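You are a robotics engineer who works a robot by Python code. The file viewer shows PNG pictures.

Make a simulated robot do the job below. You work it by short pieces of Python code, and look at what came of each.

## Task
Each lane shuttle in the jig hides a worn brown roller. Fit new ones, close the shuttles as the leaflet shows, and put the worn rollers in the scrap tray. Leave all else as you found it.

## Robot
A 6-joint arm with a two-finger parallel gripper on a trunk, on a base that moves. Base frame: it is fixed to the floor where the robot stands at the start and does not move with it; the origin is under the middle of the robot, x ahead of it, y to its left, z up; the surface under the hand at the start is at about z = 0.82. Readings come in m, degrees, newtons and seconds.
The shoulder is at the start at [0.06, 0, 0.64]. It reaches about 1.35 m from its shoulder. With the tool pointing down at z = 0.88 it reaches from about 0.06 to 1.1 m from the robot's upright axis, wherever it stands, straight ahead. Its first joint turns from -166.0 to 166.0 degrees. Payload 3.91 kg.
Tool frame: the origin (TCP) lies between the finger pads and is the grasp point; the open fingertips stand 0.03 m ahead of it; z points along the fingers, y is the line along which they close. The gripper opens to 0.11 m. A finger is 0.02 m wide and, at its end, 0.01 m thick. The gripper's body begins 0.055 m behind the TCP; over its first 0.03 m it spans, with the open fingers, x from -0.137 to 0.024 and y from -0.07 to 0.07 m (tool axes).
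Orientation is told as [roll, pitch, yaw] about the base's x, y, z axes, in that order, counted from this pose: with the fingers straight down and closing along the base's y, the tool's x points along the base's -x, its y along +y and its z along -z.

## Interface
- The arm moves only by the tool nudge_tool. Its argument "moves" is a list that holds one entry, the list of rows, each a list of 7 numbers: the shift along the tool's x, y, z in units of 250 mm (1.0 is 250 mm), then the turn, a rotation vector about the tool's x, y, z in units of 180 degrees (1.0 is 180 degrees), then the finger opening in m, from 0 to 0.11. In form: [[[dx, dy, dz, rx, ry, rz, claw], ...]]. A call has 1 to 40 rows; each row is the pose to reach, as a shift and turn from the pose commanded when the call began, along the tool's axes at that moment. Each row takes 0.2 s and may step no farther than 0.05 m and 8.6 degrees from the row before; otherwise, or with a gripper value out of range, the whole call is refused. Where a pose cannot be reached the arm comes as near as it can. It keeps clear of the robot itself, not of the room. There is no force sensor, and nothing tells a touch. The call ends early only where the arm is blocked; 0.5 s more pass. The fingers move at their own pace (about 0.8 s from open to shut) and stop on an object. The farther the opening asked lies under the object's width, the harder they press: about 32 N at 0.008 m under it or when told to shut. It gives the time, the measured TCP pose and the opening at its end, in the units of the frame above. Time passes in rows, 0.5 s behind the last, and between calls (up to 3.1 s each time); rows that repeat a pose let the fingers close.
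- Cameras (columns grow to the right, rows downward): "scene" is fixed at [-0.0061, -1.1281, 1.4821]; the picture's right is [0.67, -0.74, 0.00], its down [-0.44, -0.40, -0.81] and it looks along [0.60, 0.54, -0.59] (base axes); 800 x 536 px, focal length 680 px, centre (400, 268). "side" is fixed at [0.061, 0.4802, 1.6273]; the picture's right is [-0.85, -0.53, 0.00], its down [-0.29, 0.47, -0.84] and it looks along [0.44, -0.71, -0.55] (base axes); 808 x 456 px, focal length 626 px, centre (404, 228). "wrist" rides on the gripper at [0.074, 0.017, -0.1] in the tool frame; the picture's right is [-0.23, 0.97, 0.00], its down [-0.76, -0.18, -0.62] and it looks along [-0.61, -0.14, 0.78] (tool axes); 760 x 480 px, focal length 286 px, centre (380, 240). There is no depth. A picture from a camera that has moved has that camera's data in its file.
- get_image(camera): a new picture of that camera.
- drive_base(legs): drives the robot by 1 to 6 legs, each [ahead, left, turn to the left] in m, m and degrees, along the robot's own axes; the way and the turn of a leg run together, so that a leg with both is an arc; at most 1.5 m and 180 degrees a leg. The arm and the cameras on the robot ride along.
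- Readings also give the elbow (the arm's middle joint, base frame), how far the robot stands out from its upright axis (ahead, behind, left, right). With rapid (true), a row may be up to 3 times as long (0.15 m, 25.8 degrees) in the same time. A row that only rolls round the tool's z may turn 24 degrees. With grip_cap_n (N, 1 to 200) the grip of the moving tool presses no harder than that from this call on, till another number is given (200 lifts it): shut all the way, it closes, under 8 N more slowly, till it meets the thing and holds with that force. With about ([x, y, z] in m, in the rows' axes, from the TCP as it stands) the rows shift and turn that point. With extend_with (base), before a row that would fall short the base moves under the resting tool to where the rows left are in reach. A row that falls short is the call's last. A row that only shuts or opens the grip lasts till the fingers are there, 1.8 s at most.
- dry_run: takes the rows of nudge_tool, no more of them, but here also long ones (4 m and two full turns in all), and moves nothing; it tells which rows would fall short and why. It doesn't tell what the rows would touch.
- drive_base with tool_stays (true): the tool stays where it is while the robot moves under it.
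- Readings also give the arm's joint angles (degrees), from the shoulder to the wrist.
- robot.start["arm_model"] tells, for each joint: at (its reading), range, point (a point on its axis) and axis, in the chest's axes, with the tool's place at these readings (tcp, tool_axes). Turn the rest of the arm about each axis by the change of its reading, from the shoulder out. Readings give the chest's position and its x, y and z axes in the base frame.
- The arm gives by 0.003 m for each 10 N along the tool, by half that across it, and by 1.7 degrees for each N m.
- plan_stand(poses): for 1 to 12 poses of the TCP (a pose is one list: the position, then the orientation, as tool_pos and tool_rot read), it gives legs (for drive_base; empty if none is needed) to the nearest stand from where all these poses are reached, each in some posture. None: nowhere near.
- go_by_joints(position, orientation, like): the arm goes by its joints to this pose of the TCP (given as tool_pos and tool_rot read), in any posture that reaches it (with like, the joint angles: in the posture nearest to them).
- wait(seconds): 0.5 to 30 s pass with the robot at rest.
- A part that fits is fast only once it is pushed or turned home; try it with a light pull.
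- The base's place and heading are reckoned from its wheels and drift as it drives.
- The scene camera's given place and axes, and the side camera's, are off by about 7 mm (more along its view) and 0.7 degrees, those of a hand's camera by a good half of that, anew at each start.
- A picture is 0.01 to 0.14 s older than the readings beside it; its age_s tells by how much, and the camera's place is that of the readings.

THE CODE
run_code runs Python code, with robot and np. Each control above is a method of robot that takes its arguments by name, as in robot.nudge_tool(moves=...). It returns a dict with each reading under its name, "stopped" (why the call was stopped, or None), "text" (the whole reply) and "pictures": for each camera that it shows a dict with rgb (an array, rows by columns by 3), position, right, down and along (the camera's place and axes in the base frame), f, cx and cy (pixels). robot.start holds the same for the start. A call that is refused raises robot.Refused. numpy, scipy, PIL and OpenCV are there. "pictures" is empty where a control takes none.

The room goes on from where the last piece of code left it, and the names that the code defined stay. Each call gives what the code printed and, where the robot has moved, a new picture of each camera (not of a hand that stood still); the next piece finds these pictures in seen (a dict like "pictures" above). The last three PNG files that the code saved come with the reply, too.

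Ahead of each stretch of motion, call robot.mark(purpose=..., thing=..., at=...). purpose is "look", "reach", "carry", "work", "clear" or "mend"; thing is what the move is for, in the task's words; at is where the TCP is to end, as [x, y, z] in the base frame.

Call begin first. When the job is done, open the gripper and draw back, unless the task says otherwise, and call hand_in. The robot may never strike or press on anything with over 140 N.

Request:
begin()

```text
The code runs in /workdir/runs/start0.
clock: 0.0
tool_pos: [0.5306, -0.2411, 1.0178]
tool_rot: [0.0, 0.0, 0.0]
width: 0.11
joint angles: [27.1, -6.6, 0.0, 102.5, 0.0, 84.1, -27.1]
elbow: [0.038, 0.0117, 1.2324]
robot x, y, heading: [0.0014, -0.0013, 0.2]
stands out: [0.67, 0.305, 0.305, 0.31]
chest position: [0.0614, -0.0005, 0.6392]
chest axes: [[1.0, 0.0, -0.0023], [0.0, 1.0, 0.0007], [0.0023, -0.0007, 1.0]]
at 0 s; pictures: scene, wrist, side
```

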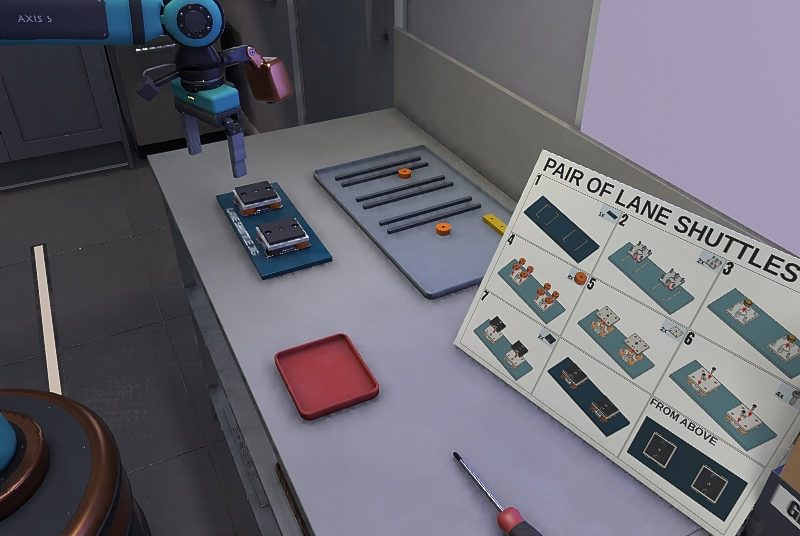

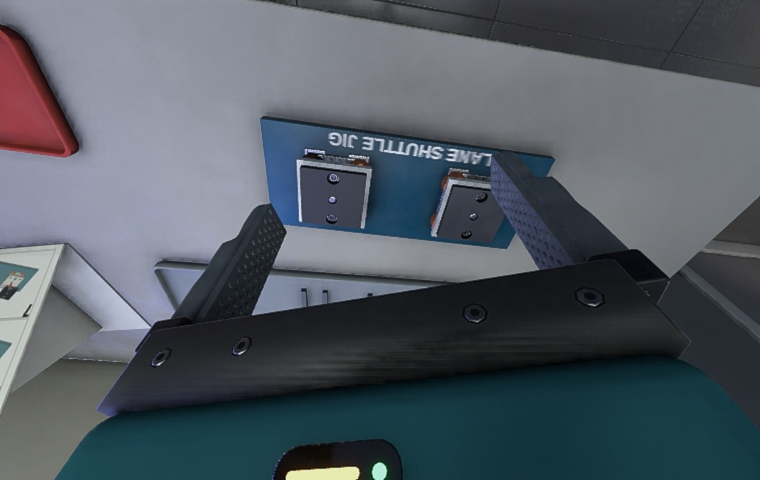

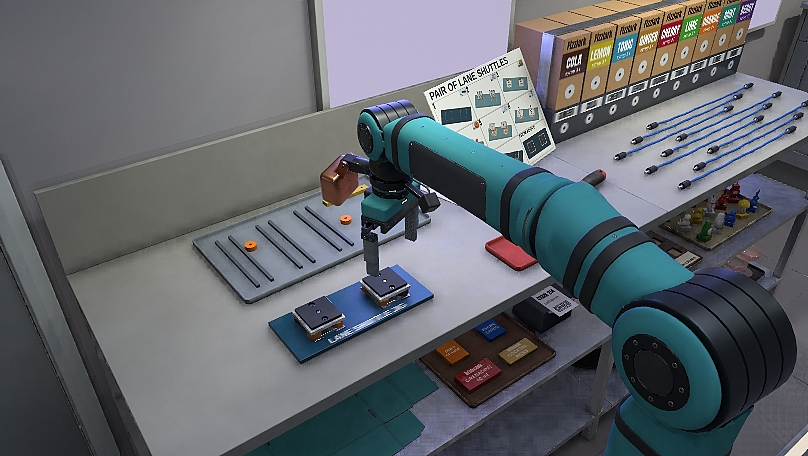

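```python
from PIL import Image
import cv2, os
print(robot.start.keys())
for k,v in robot.start.items():
    if k!='pictures': print(k, v)
P=robot.start['pictures']
for k,p in P.items(): print(k,{a:b for a,b in p.items() if a!='rgb'})
def crop(p,x0,y0,x1,y1,s,name):
    im=Image.fromarray(p['rgb'][y0:y1,x0:x1]).resize((int((x1-x0)*s),int((y1-y0)*s)),Image.BICUBIC); im.save(name); return im
crop(P['scene'],440,140,800,536,3.2,'a.png')
crop(P['scene'],200,130,520,300,4.5,'b.png')
crop(P['wrist'],240,100,570,270,4.5,'c.png')
```

```text
dict_keys(['stopped', 'text', 'clock', 'tool_pos', 'tool_rot', 'width', 'joint angles', 'elbow', 'robot x, y, heading', 'stands out', 'chest position', 'chest axes', 'pictures', 'arm_model'])
stopped None
text clock: 0.0
tool_pos: [0.5306, -0.2411, 1.0178]
tool_rot: [0.0, 0.0, 0.0]
width: 0.11
joint angles: [27.1, -6.6, 0.0, 102.5, 0.0, 84.1, -27.1]
elbow: [0.038, 0.0117, 1.2324]
robot x, y, heading: [0.0014, -0.0013, 0.2]
stands out: [0.67, 0.305, 0.305, 0.31]
chest position: [0.0614, -0.0005, 0.6392]
chest axes: [[1.0, 0.0, -0.0023], [0.0, 1.0, 0.0007], [0.0023, -0.0007, 1.0]]
clock 0.0
tool_pos [0.5306, -0.2411, 1.0178]
tool_rot [0.0, 0.0, 0.0]
width 0.11
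joint angles [27.1, -6.6, 0.0, 102.5, 0.0, 84.1, -27.1]
elbow [0.038, 0.0117, 1.2324]
robot x, y, heading [0.0014, -0.0013, 0.2]
stands out [0.67, 0.305, 0.305, 0.31]
chest position [0.0614, -0.0005, 0.6392]
chest axes [[1.0, 0.0, -0.0023], [0.0, 1.0, 0.0007], [0.0023, -0.0007, 1.0]]
arm_model {'at': [27.08, -6.63, 0.0, 102.48, 0.03, 84.08, -27.08], 'range': [[-164.0, 164.0], [-84.0, 118.0], [0.0, 0.0], [2.0, 147.0], [-164.0, 164.0], [-115.0, 115.0], [-172.0, 172.0]], 'point': [[-0.0011, 0.0003, -0.1493], [-0.0015, 0.0004, 0.0007], [-0.0202, 0.0099, 0.1773], [-0.0229, 0.0111, 0.5948], [0.1363, -0.0703, 0.6234], [0.466, -0.2389, 0.5863], [0.4662, -0.2389, 0.5163]], 'axis': [[0.0023, -0.0007, -1.0], [0.4552, 0.8904, 0.0004], [0.0, 0.0, 0.0], [0.4552, 0.8904, 0.0004], [0.886, -0.4529, -0.0996], [0.4553, 0.8903, 0.0009], [0.0036, -0.0008, -1.0]], 'slides': [False, False, False, False, False, False, False], 'tcp': [0.4667, -0.239, 0.3813], 'tool_axes': [[-1.0, 0.0001, -0.0036], [0.0001, 1.0, -0.0008], [0.0036, -0.0008, -1.0]]}
scene {'position': array([-0.0061, -1.1281,  1.4821]), 'right': array([ 0.6711, -0.7413,  0.    ]), 'down': array([-0.4398, -0.3981, -0.805 ]), 'along': array([ 0.5968,  0.5403, -0.5932]), 'f': 680.0, 'cx': 400.0, 'cy': 268.0, 'age_s': 0.049}
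wrist {'position': array([ 0.4577, -0.2226,  1.117 ]), 'right': array([0.2277, 0.9737, 0.001 ]), 'down': array([ 0.7624, -0.1789,  0.6219]), 'along': array([ 0.6057, -0.1409, -0.783 ]), 'f': 286.4, 'cx': 380.0, 'cy': 240.0, 'age_s': 0.045}
side {'position': array([0.061 , 0.4802, 1.6273]), 'right': array([-0.8467, -0.5321,  0.    ]), 'down': array([-0.2924,  0.4652, -0.8355]), 'along': array([ 0.4446, -0.7074, -0.5494]), 'f': 626.4, 'cx': 404.0, 'cy': 228.0, 'age_s': 0.101}
at 0 s; pictures: a.png, b.png, c.png
```

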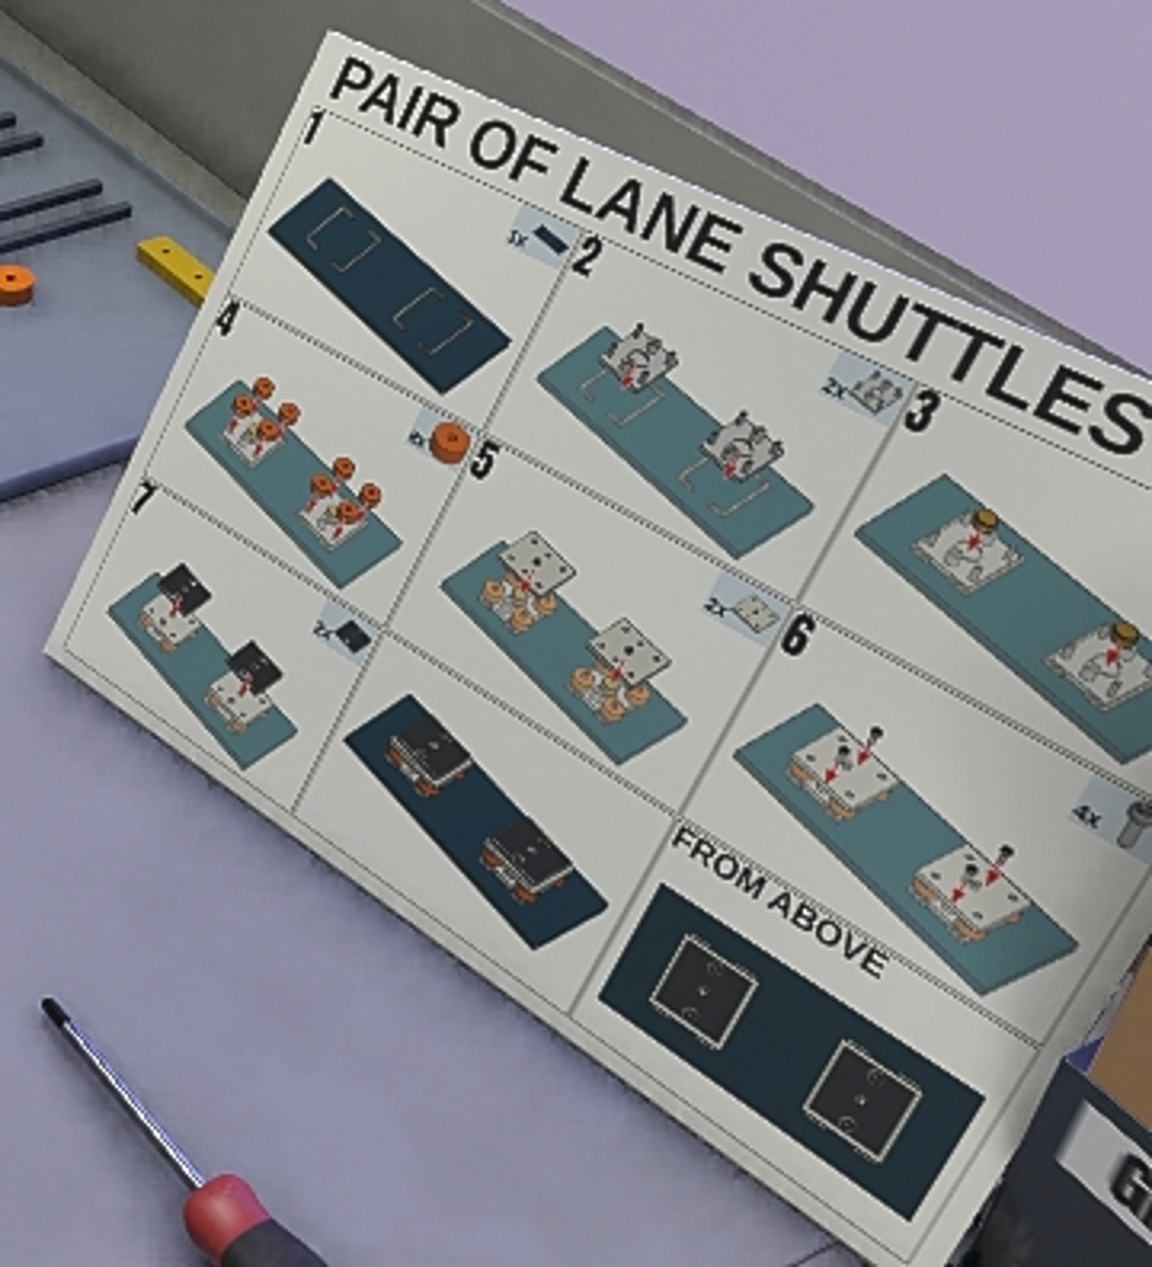

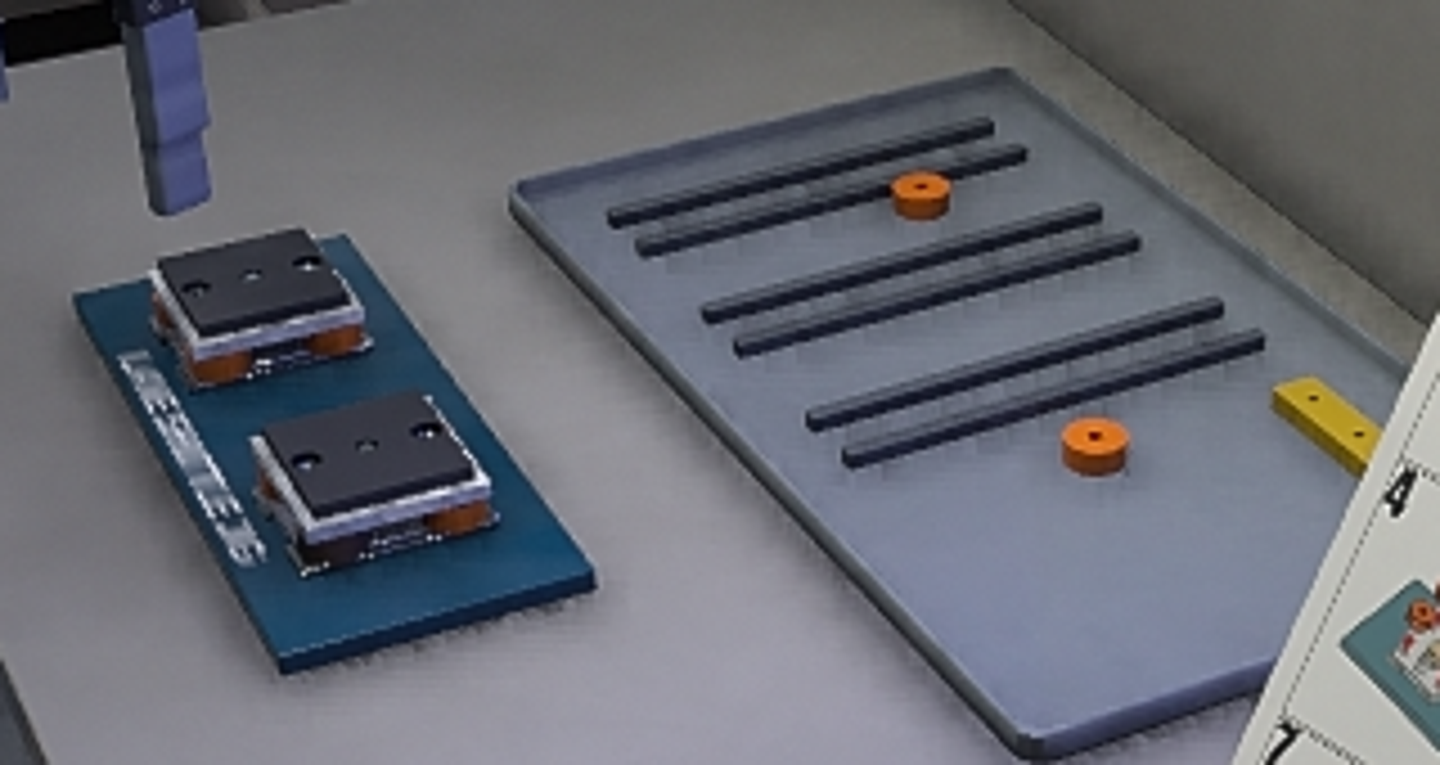

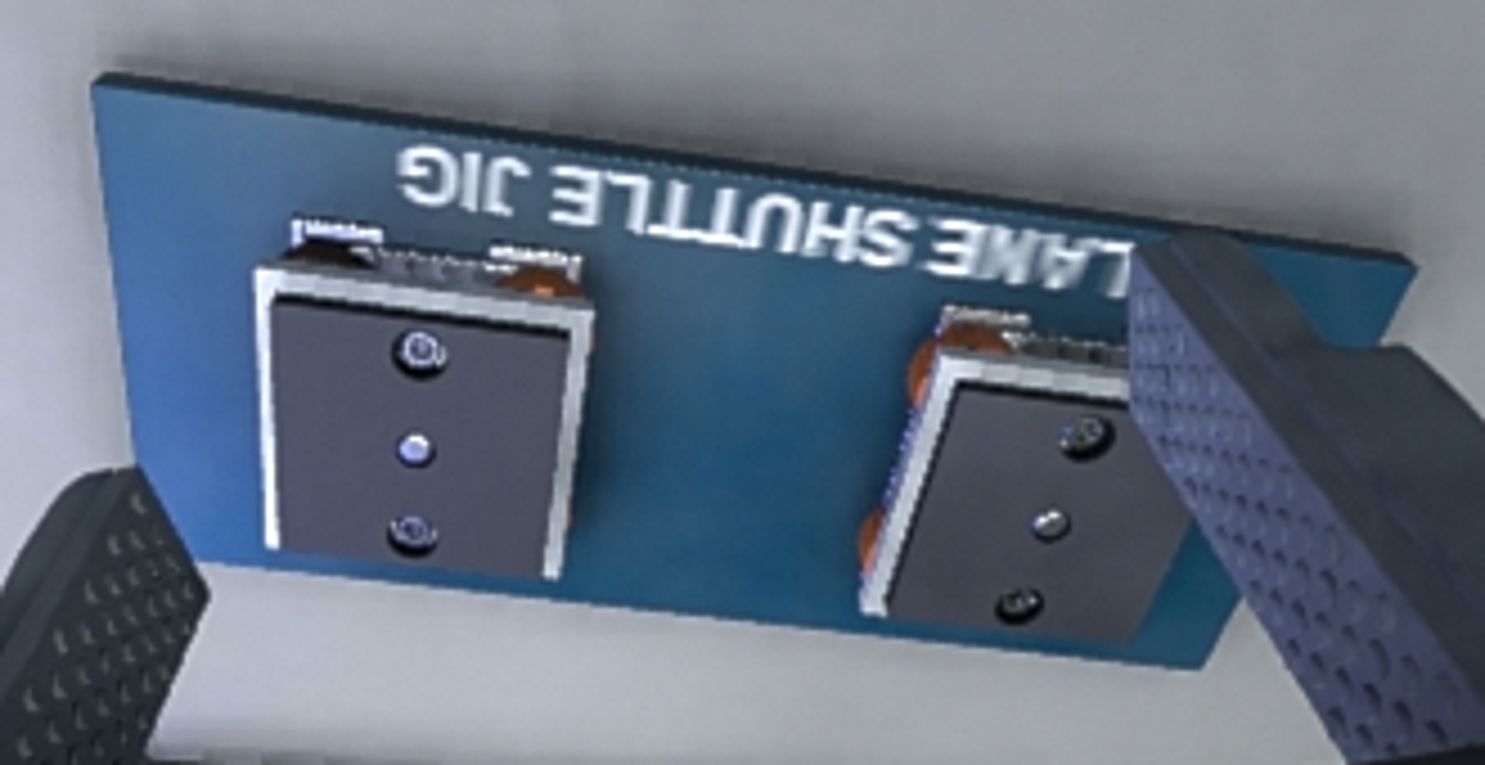

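```python
def grab(cam,n=6):
    ims=[]
    for i in range(n):
        r=robot.get_image(camera=cam)
        p=r['pictures'][cam]; ims.append(p['rgb'].astype(np.float32))
    p=dict(p); p['rgb']=np.clip(np.mean(ims,0),0,255).astype(np.uint8); p['ims']=ims
    return p
S=grab('scene',8); D=grab('side',8); W=grab('wrist',4)
print(np.std(S['ims'],0).mean(), np.std(D['ims'],0).mean())
def crop(p,x0,y0,x1,y1,s,name):
    im=Image.fromarray(p['rgb'][y0:y1,x0:x1]).resize((int((x1-x0)*s),int((y1-y0)*s)),Image.LANCZOS); im.save(name); return im
crop(S,660,320,800,460,9,'a.png')
crop(S,570,210,740,385,7.5,'b.png')
crop(S,450,240,620,400,7.5,'c.png')
```

```text
0.6903044 0.7001035
at 0 s; pictures: a.png, b.png, c.png
```

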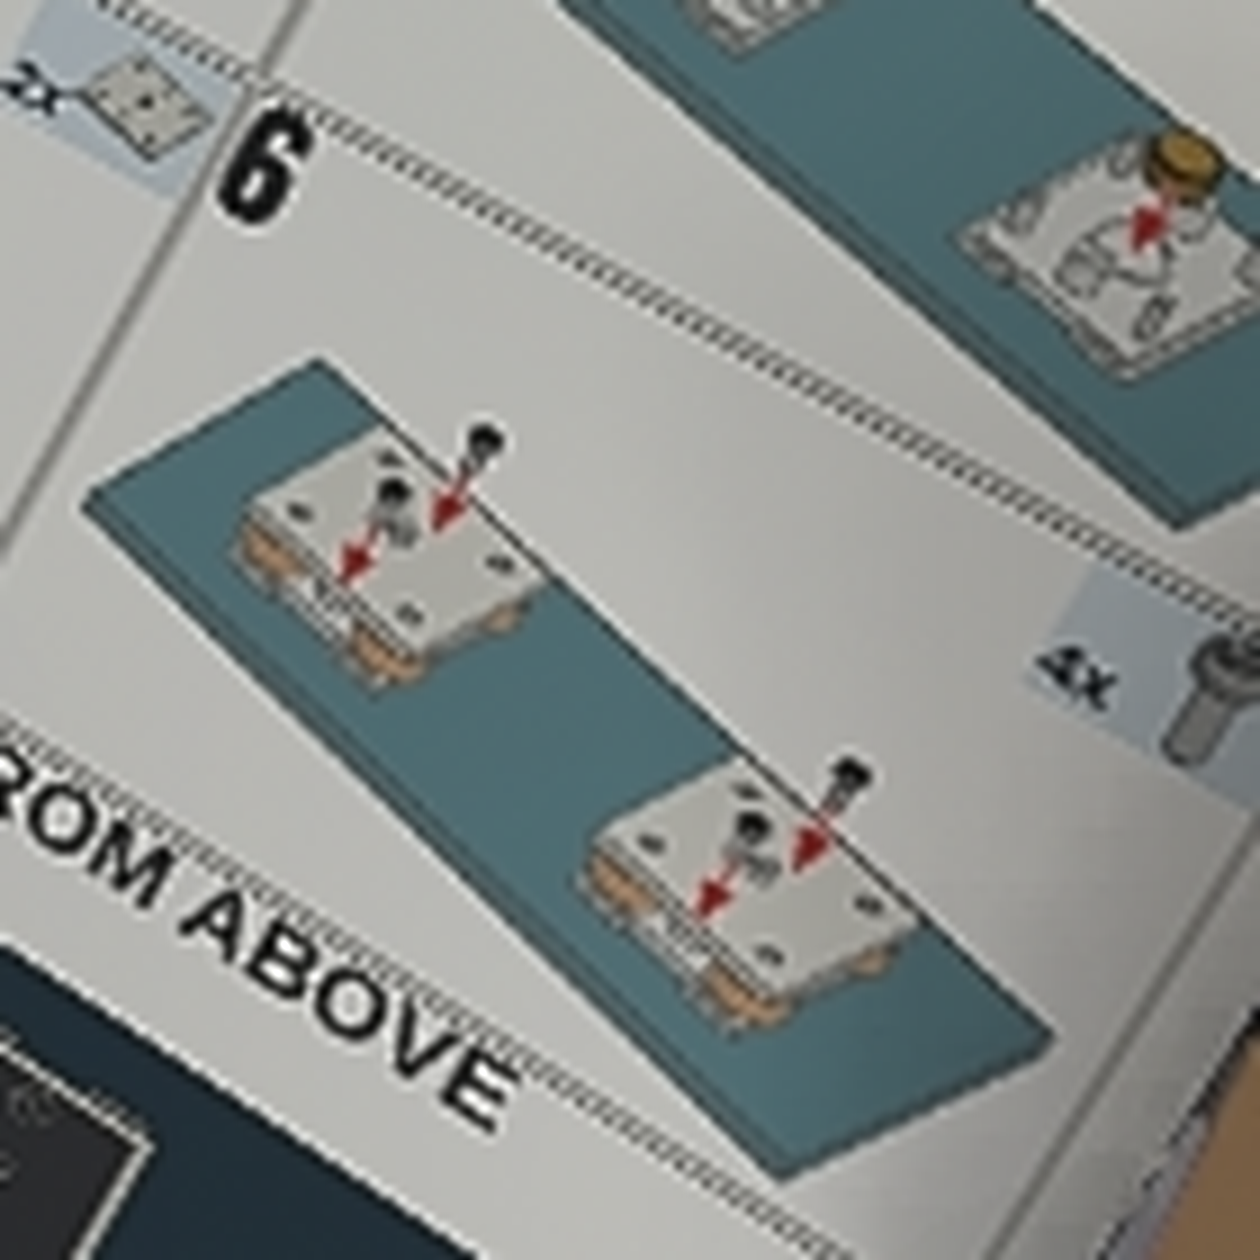

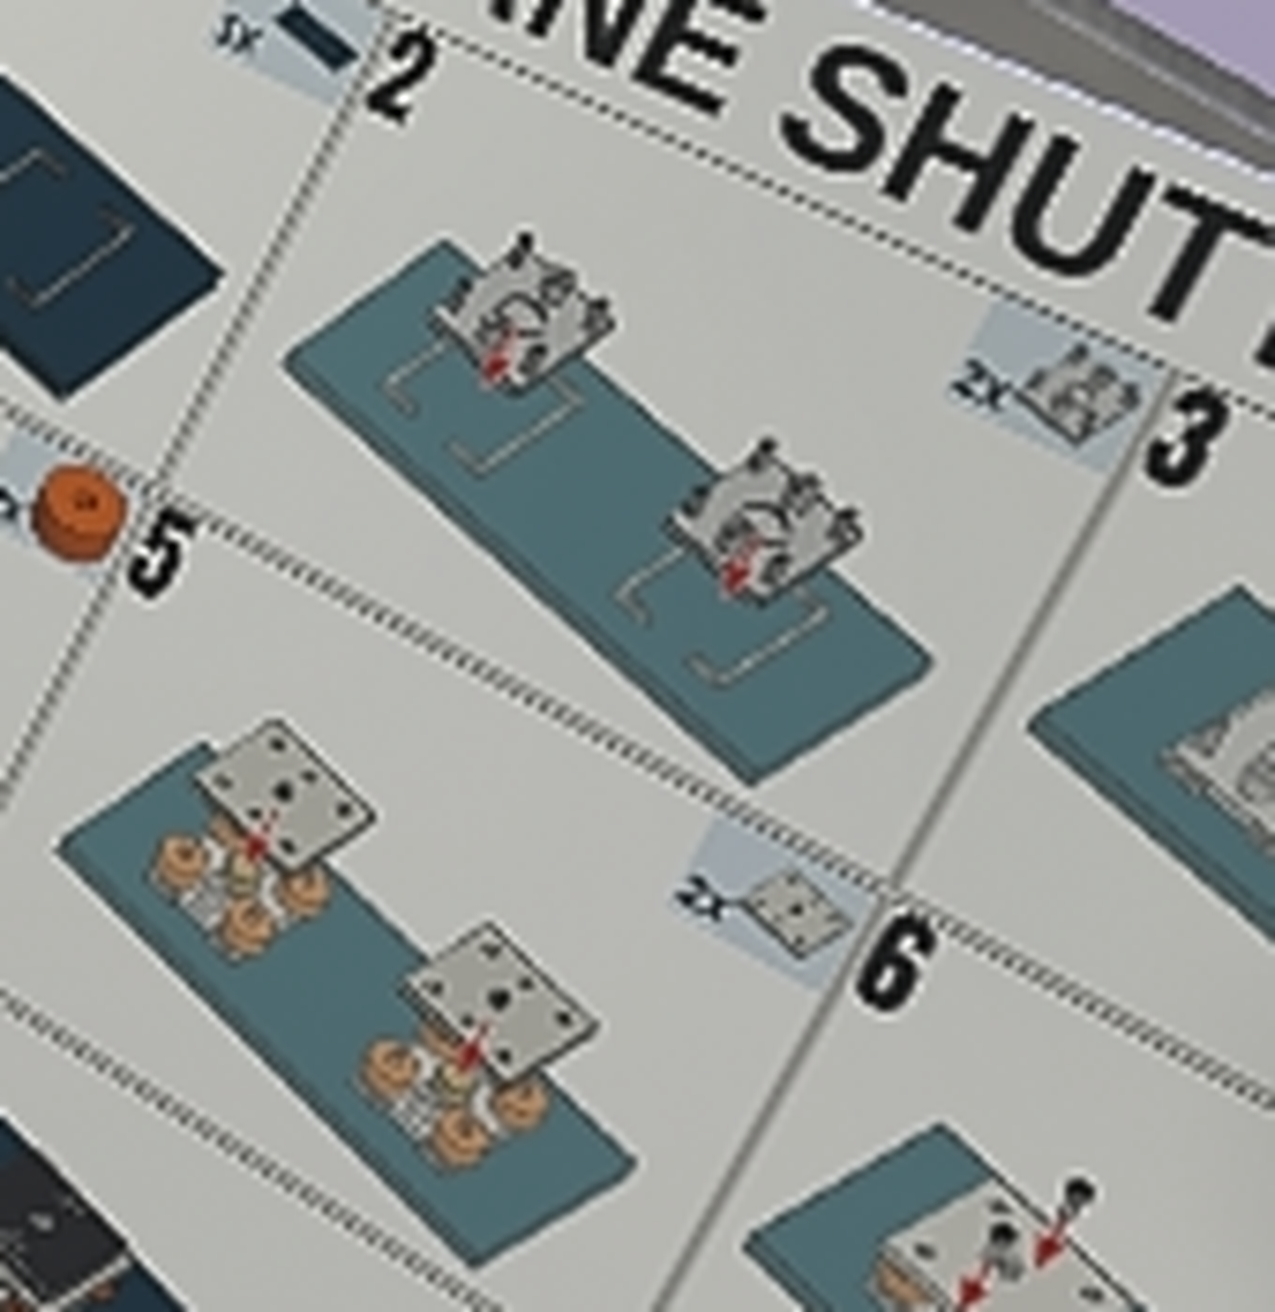

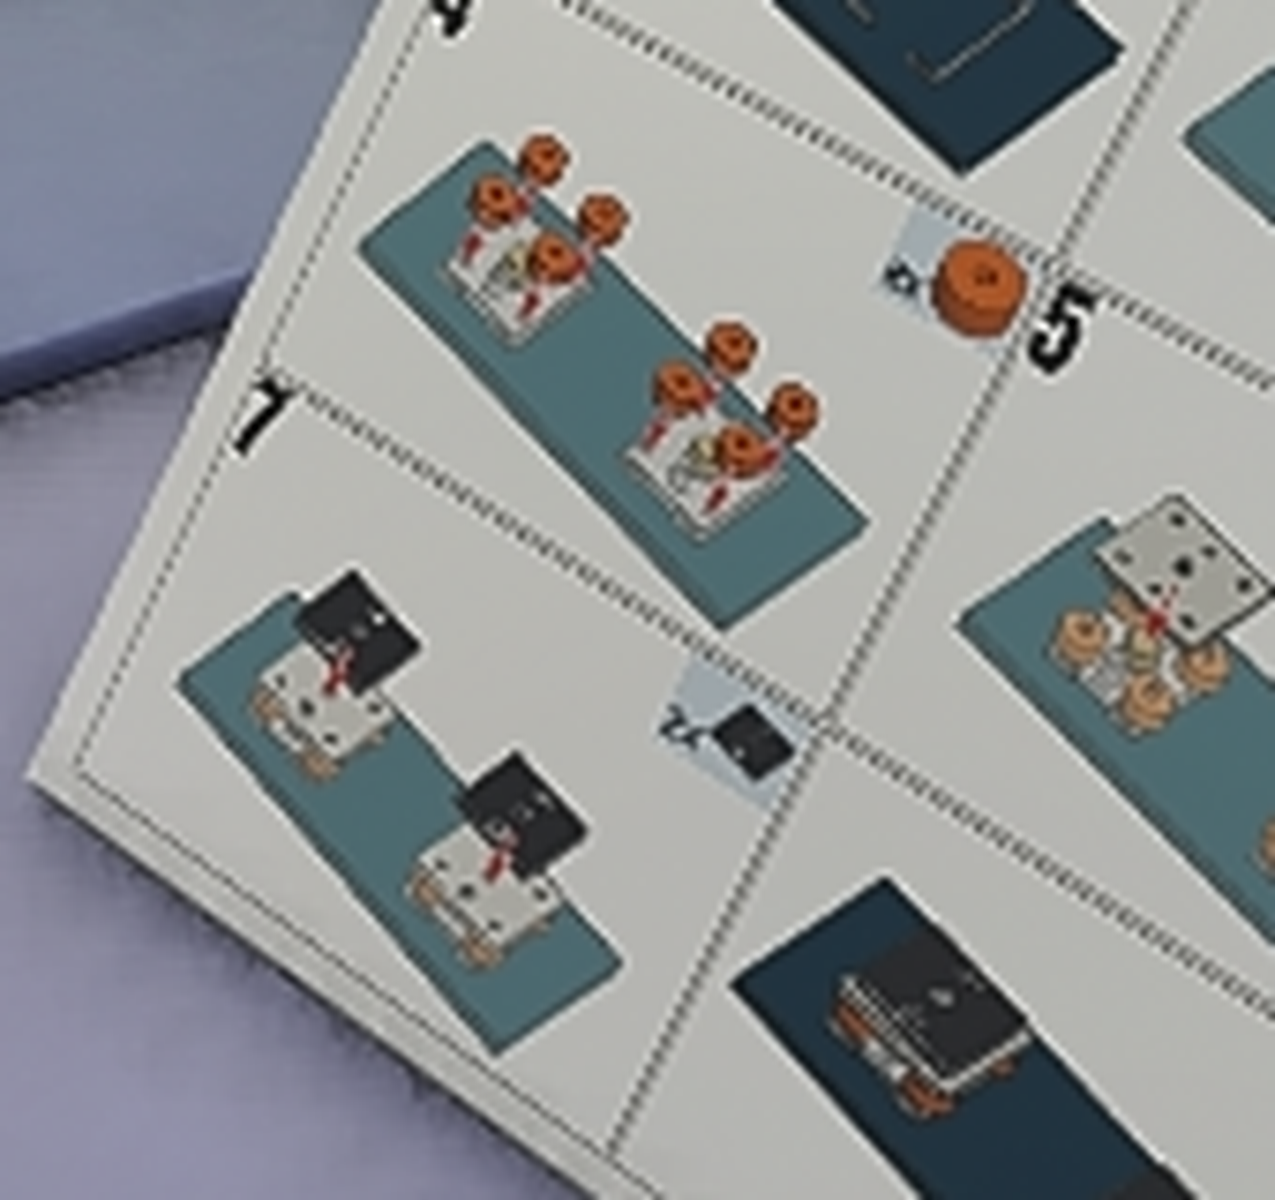

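```python
crop(D,180,170,400,310,6.5,'a.png')
crop(D,260,255,445,370,8,'b.png')
crop(D,415,40,615,200,7,'c.png')
```

```text
at 0 s; pictures: a.png, b.png, c.png
```

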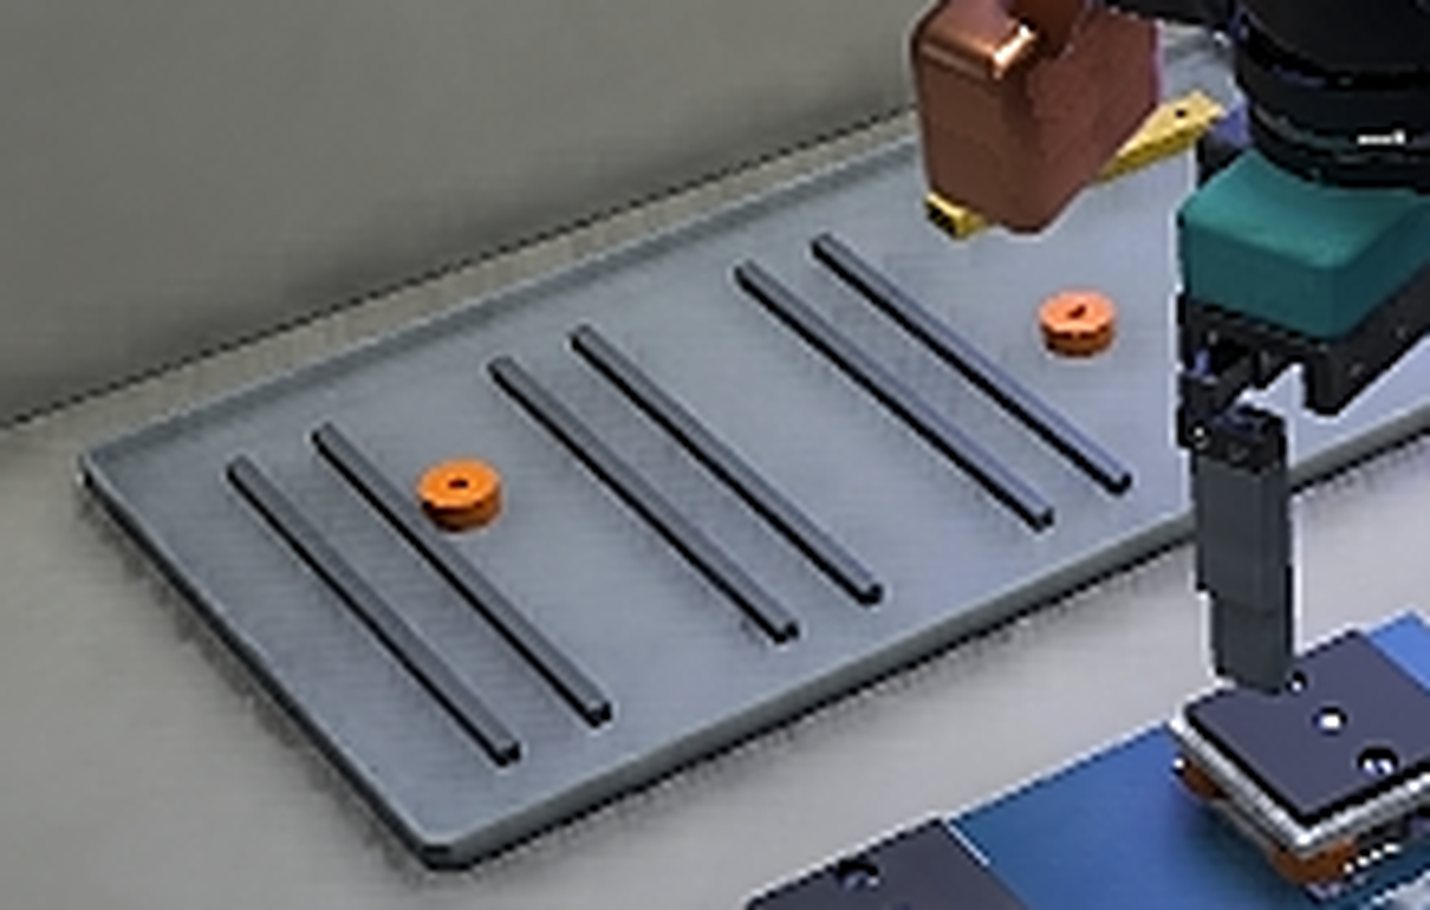

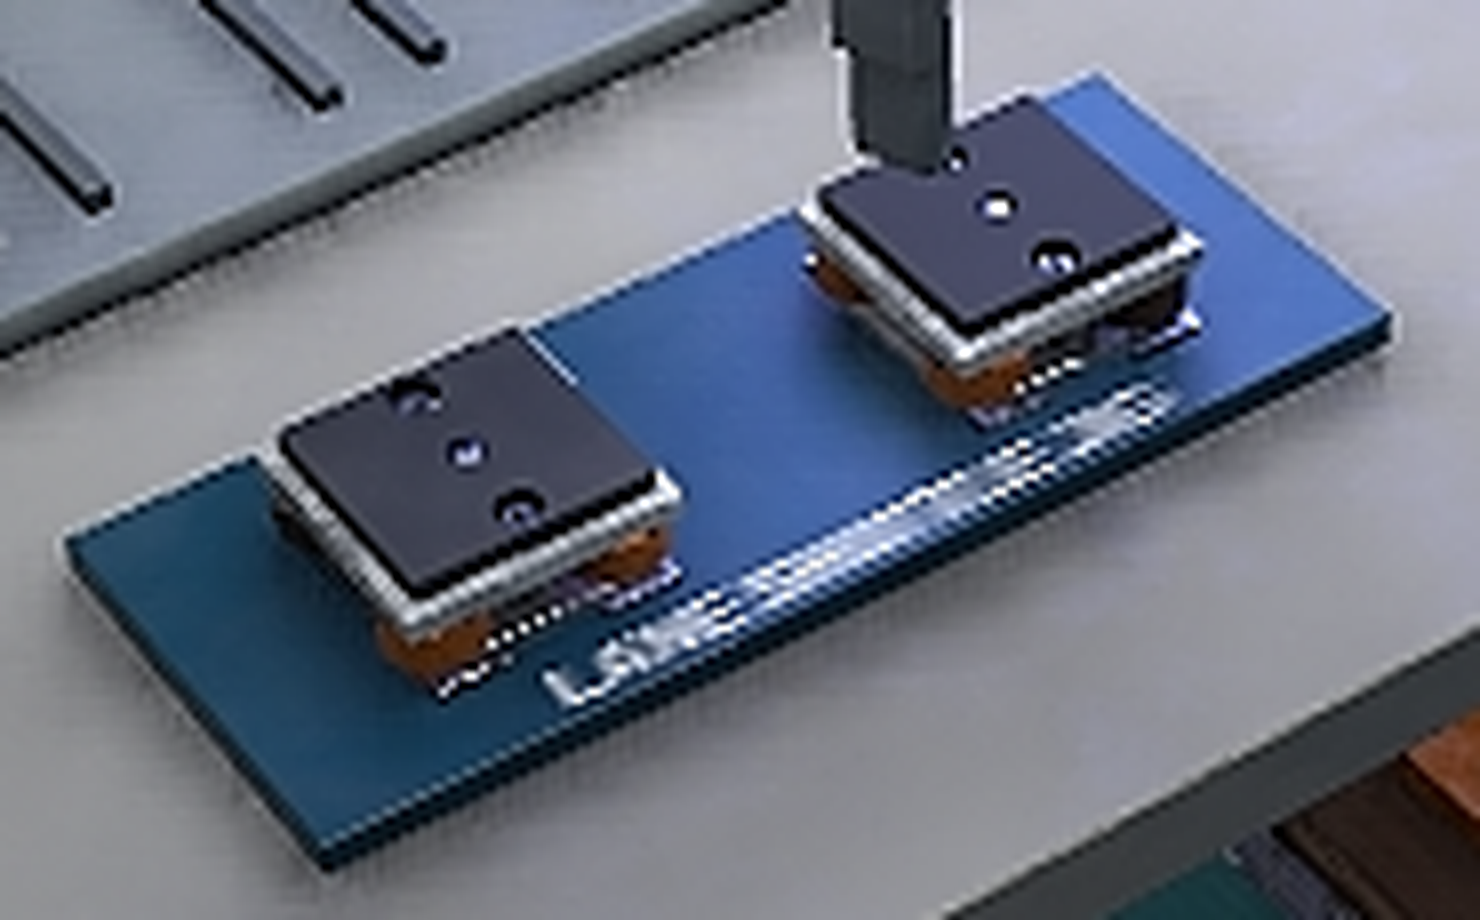

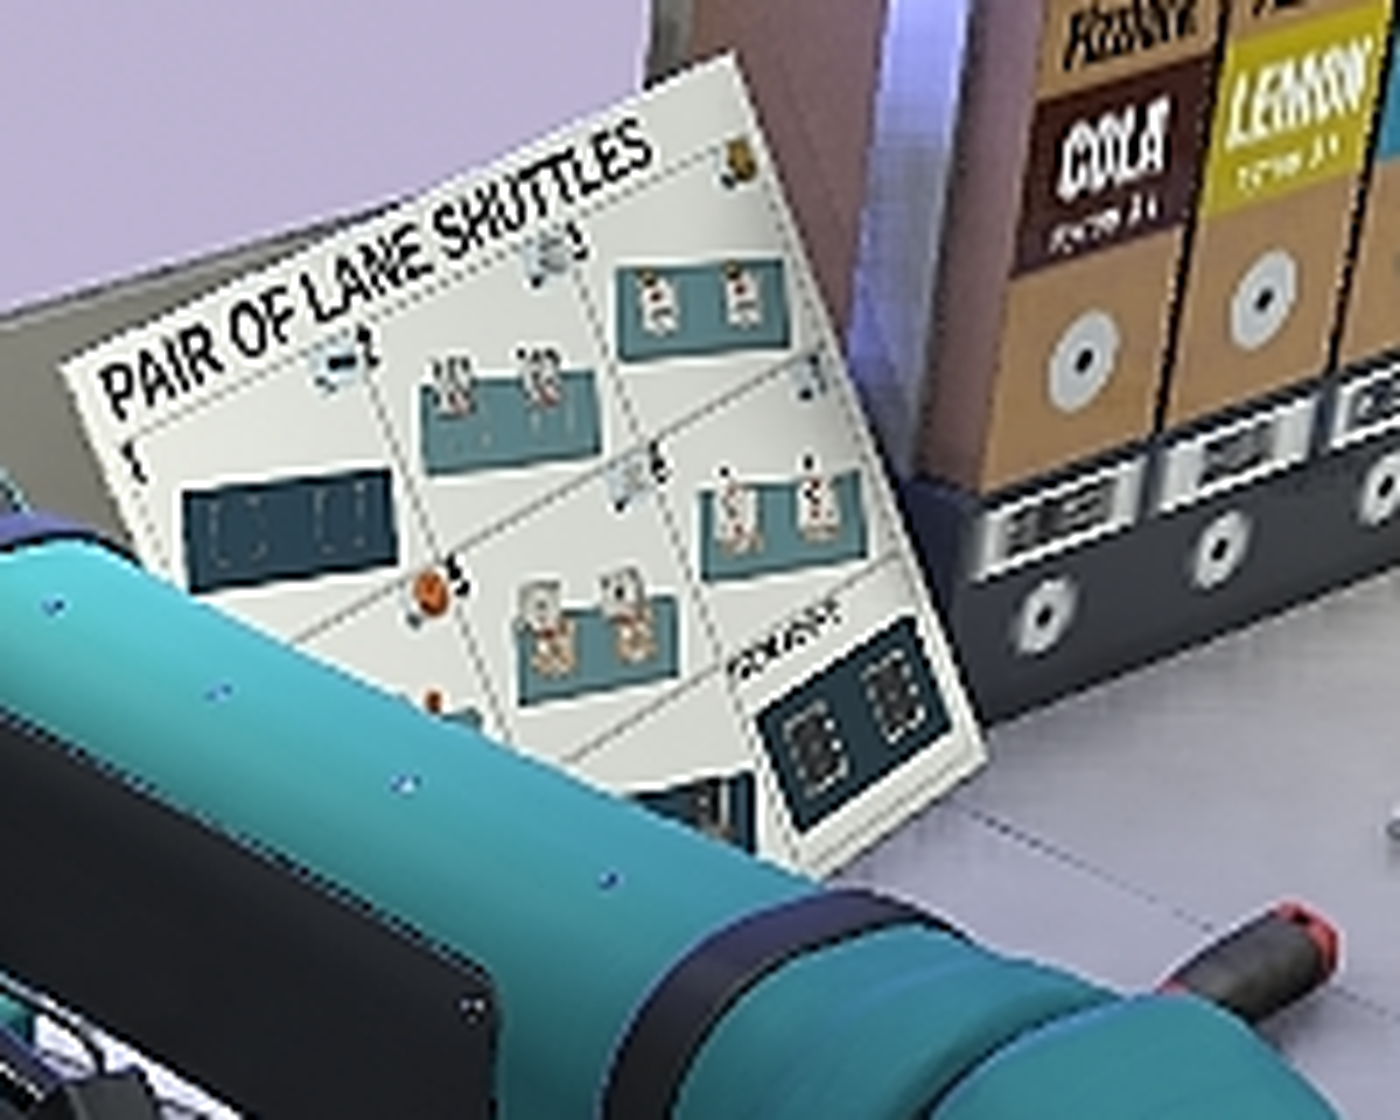

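```python
crop(S,215,170,335,285,11,'a.png')
crop(S,440,440,560,536,10,'b.png')
crop(W,285,140,385,240,12,'c.png')
```

```text
at 0 s; pictures: a.png, b.png, c.png
```

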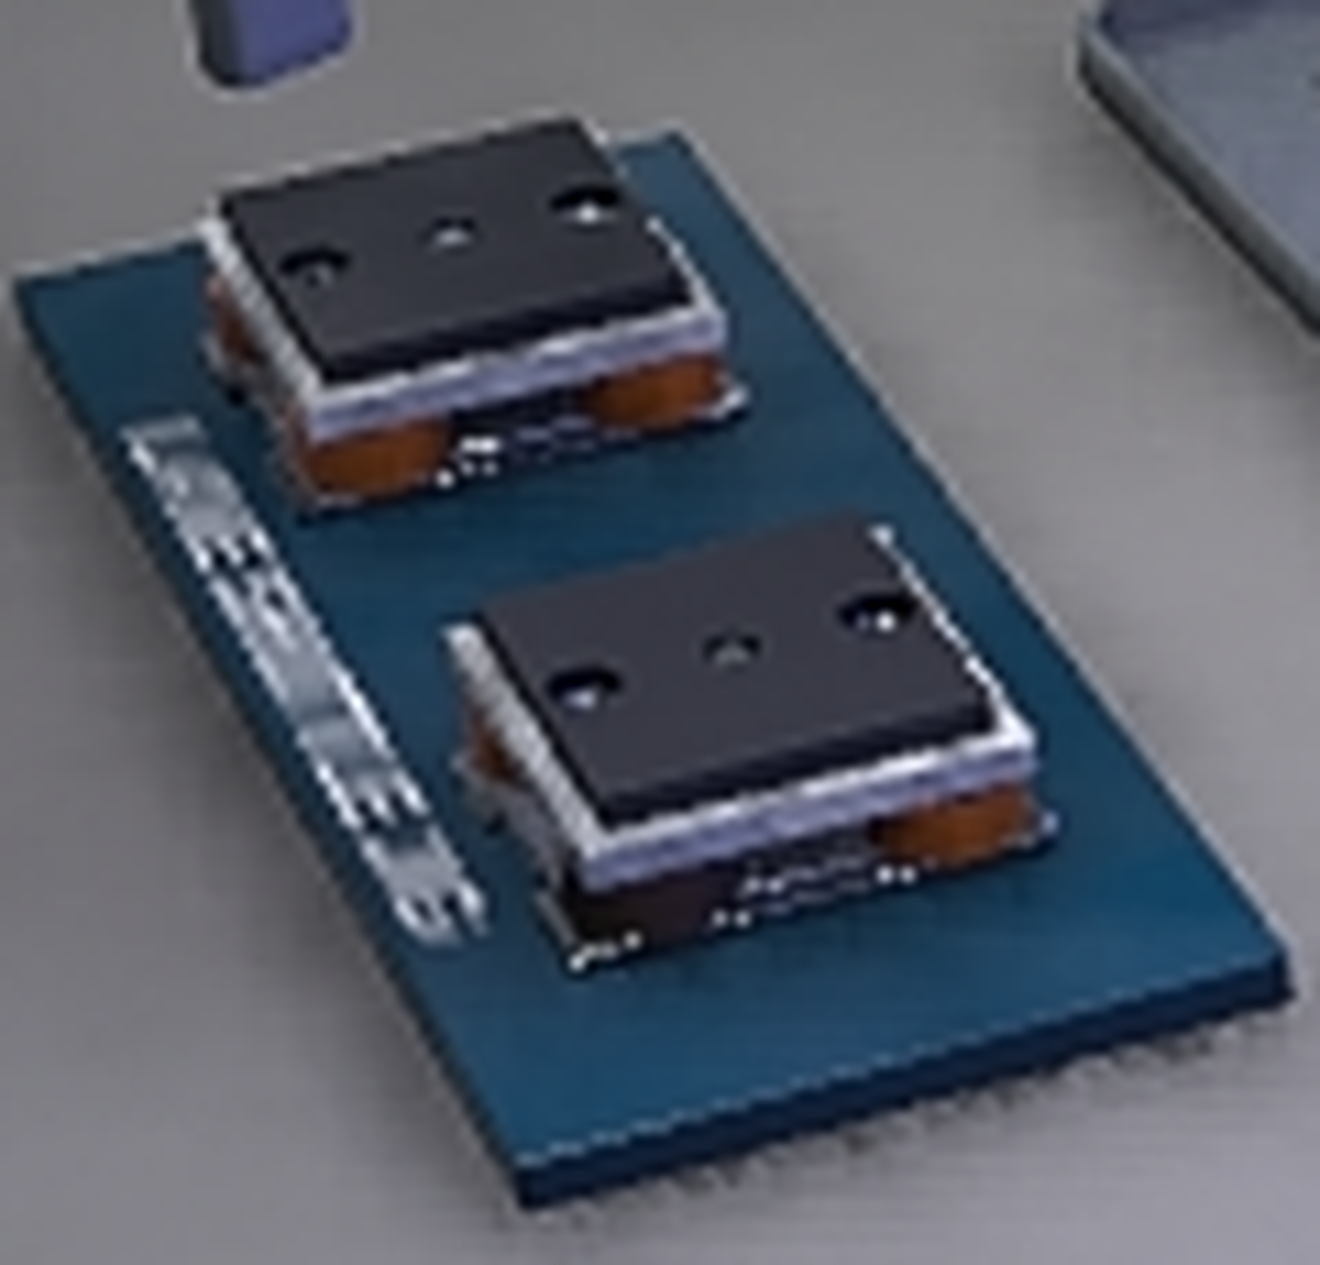

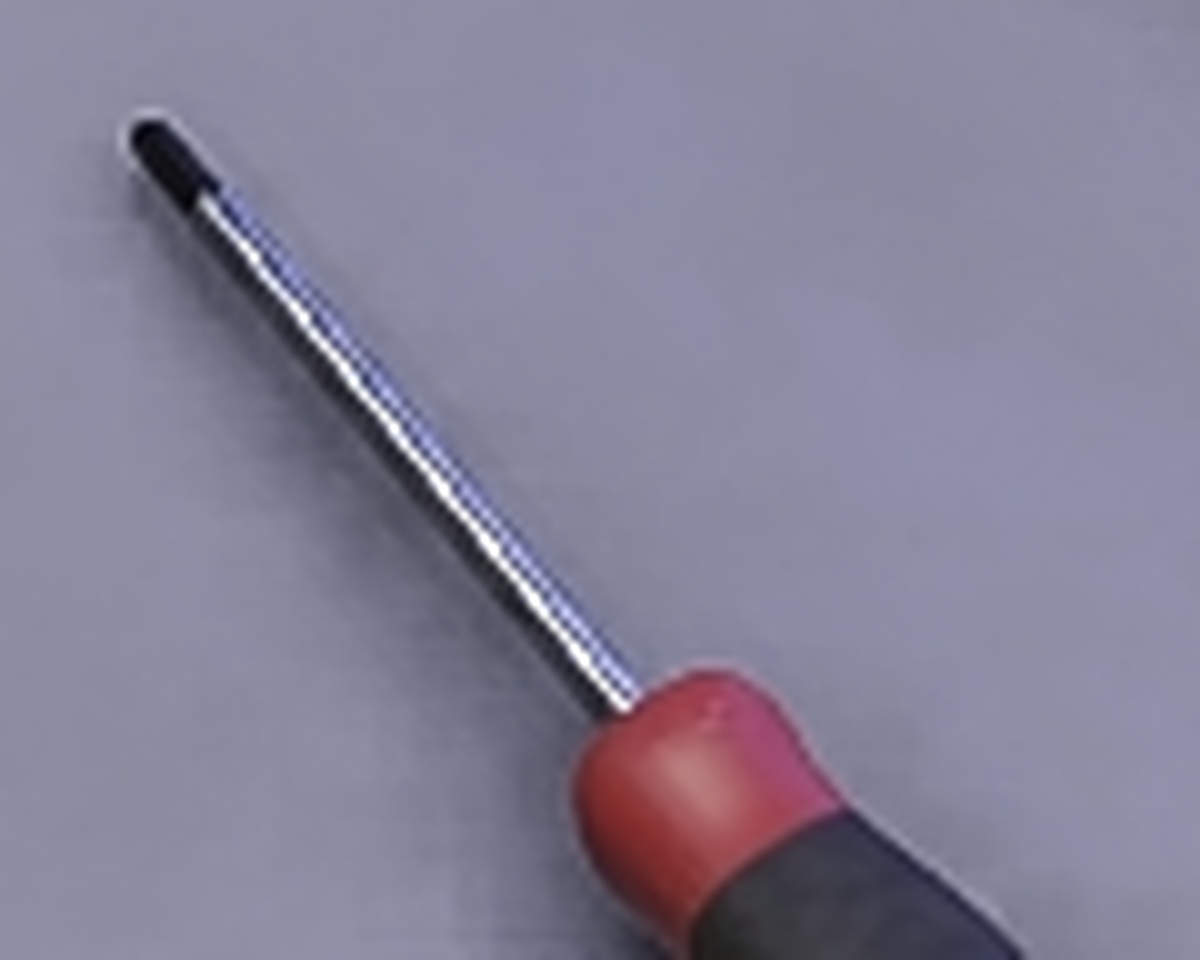

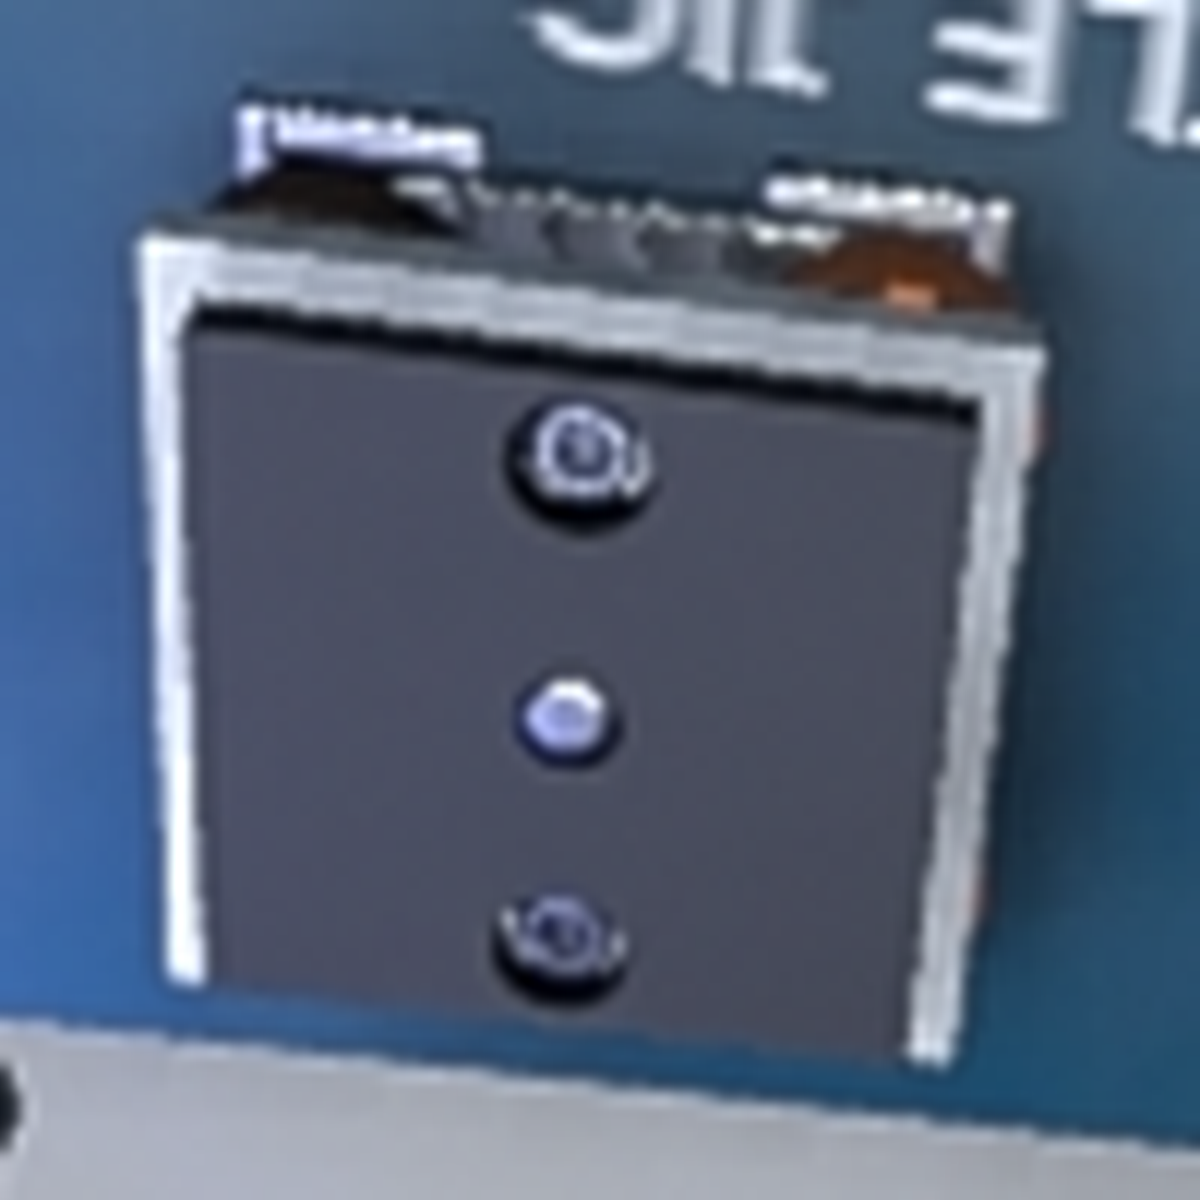

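```python
def ray(p,u,v):
    d=p['along']+p['right']*(u-p['cx'])/p['f']+p['down']*(v-p['cy'])/p['f']
    return np.array(p['position'],float), d/np.linalg.norm(d)
def proj(p,X):
    X=np.asarray(X,float); d=X-p['position']; z=d@p['along']
    return np.stack([p['cx']+p['f']*(d@p['right'])/z, p['cy']+p['f']*(d@p['down'])/z],-1)
def onz(p,u,v,z):
    o,d=ray(p,u,v); return o+d*(z-o[2])/d[2]
def tri(obs):
    A=np.zeros((3,3));b=np.zeros(3)
    for p,u,v in obs:
        o,d=ray(p,u,v); M=np.eye(3)-np.outer(d,d); A+=M;b+=M@o
    X=np.linalg.solve(A,b)
    return X,[np.round(proj(p,X)-[u,v],1) for p,u,v in obs]
np.set_printoptions(precision=4,suppress=True,linewidth=160)
s=lambda x,y:(S,215+x/11,170+y/11)
d=lambda x,y:(D,260+x/8,255+y/8)
w=lambda x,y:(W,240+x/4.5,100+y/4.5)
pts={'A c':[s(735,650),d(997,207),w(415,449)],
'A s1':[s(585,685),d(1056,258),w(419,354)],
'A s2':[s(878,610),w(412,535)],
'B c':[s(452,233),d(468,452),w(1050,523)],
'B s1':[s(315,265),d(519,508),w(1086,436)],
'B s2':[s(585,202),d(414,397),w(1019,604)],
'jig x-y-':[s(520,1165),d(1390,315),w(92,84)],
'jig x+y-':[s(1285,950),d(1095,72)],
'jig x-y+':[s(12,280),d(325,845),w(1417,267)],
'jig x+y+':[s(680,130),w(1200,668)],
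'Aplate x-y-':[s(580,865),d(1203,243),w(253,268)],
'Aplate x-y+':[s(443,628),d(962,360),w(594,311)],
'roll1':[(S,200+921/4.5,130+186/4.5),(D,180+459/6.5,170+484/6.5)],
'roll2':[(S,200+1095/4.5,130+436/4.5),(D,180+1077/6.5,170+312/6.5)],
}
for k,o in pts.items(): print(k,*tri(o), tri(o[:2])[0])
```

```text
A c [ 0.5984 -0.3148  0.8518] [array([ 4. , -8.7]), array([3. , 8.9]), array([-6.5,  1.7])] [ 0.5972 -0.321   0.8535]
A s1 [ 0.5754 -0.3059  0.8521] [array([ 3.8, -8.6]), array([3.1, 8.8]), array([-7.,  2.])] [ 0.5744 -0.3123  0.8537]
A s2 [ 0.6209 -0.3181  0.8385] [array([ 2.8, -3.1]), array([-0.2, -6.4])] [ 0.6209 -0.3181  0.8385]
B c [ 0.6507 -0.1727  0.8536] [array([ 2. , -9.9]), array([2.7, 9.3]), array([-9.7,  0.6])] [ 0.6511 -0.1813  0.8517]
B s1 [ 0.6284 -0.1639  0.8536] [array([  2., -10.]), array([3. , 9.5]), array([-10.3,   1.2])] [ 0.6291 -0.1726  0.8515]
B s2 [ 0.6735 -0.181   0.8536] [array([  2.2, -10. ]), array([2.6, 9.3]), array([-9.1, -0. ])] [ 0.6735 -0.1893  0.8518]
jig x-y- [ 0.5125 -0.3637  0.8214] [array([ 4.3, -8.2]), array([4. , 8.7]), array([-6.5,  3.7])] [ 0.5123 -0.3696  0.8239]
jig x+y- [ 0.627  -0.4123  0.8247] [array([ 5.9, -8.5]), array([5.1, 6.5])] [ 0.627  -0.4123  0.8247]
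jig x-y+ [ 0.6184 -0.0816  0.8245] [array([  1.3, -10.3]), array([3.6, 9.5]), array([-12.7,   1.6])] [ 0.6206 -0.0904  0.8198]
jig x+y+ [ 0.7516 -0.1042  0.7945] [array([ 2.7, -4. ]), array([-0.8, -6.8])] [ 0.7516 -0.1042  0.7945]
Aplate x-y- [ 0.5505 -0.3364  0.8455] [array([ 4.8, -9. ]), array([3.9, 9.2]), array([-6.6,  2.3])] [ 0.5496 -0.3422  0.8476]
Aplate x-y+ [ 0.5766 -0.2668  0.8465] [array([ 3.4, -9.1]), array([3.1, 9.3]), array([-8.1,  2.1])] [ 0.576  -0.2744  0.8474]
roll1 [ 0.9384 -0.2981  0.8241] [array([ 4.3, -8.1]), array([4.4, 7.3])] [ 0.9384 -0.2981  0.8241]
roll2 [ 0.8237 -0.4946  0.8272] [array([ 5.1, -8.8]), array([4.1, 6.6])] [ 0.8237 -0.4946  0.8272]
at 0 s; pictures: none, as the robot has not moved
```

```python
from scipy.spatial.transform import Rotation as Rot
R0=np.diag([-1.,1,-1])
def Rtool(rpy): return Rot.from_euler('xyz',rpy,degrees=True).as_matrix()@R0
st=robot.start
Tp=np.array(st['tool_pos']);TR=Rtool(st['tool_rot'])
print(W['position'],W['right'],W['down'],W['along'])
tips=np.array([[x,y,0.03] for x in(-.01,.01) for y in(-.065,-.055,.055,.065)])
def overlay(p,box,sc,pts3=None,name='a.png',lines=None,pts2=None):
    x0,y0,x1,y1=box
    im=np.array(Image.fromarray(p['rgb'][y0:y1,x0:x1]).resize((int((x1-x0)*sc),int((y1-y0)*sc)),Image.LANCZOS))
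    if pts3 is not None:
        for q in proj(p,pts3):
            cv2.circle(im,(int((q[0]-x0)*sc),int((q[1]-y0)*sc)),3,(255,0,0),-1)
    if pts2 is not None:
        for q in pts2:
            cv2.circle(im,(int((q[0]-x0)*sc),int((q[1]-y0)*sc)),3,(0,255,0),-1)
    if lines is not None:
        for L in lines:
            q=(proj(p,L)-[x0,y0])*sc
            cv2.polylines(im,[np.round(q*16).astype(np.int32)],False,(0,255,0),1,cv2.LINE_AA,4)
    Image.fromarray(im).save(name)
X=Tp+tips@TR.T
overlay(W,(150,130,620,350),3.2,X,'a.png')
overlay(S,(165,85,275,195),10,X,'b.png')
overlay(D,(345,190,445,290),10,X,'c.png')
```

```text
[ 0.4577 -0.2226  1.117 ] [0.2277 0.9737 0.001 ] [ 0.7624 -0.1789  0.6219] [ 0.6057 -0.1409 -0.783 ]
at 0 s; pictures: a.png, b.png, c.png
```

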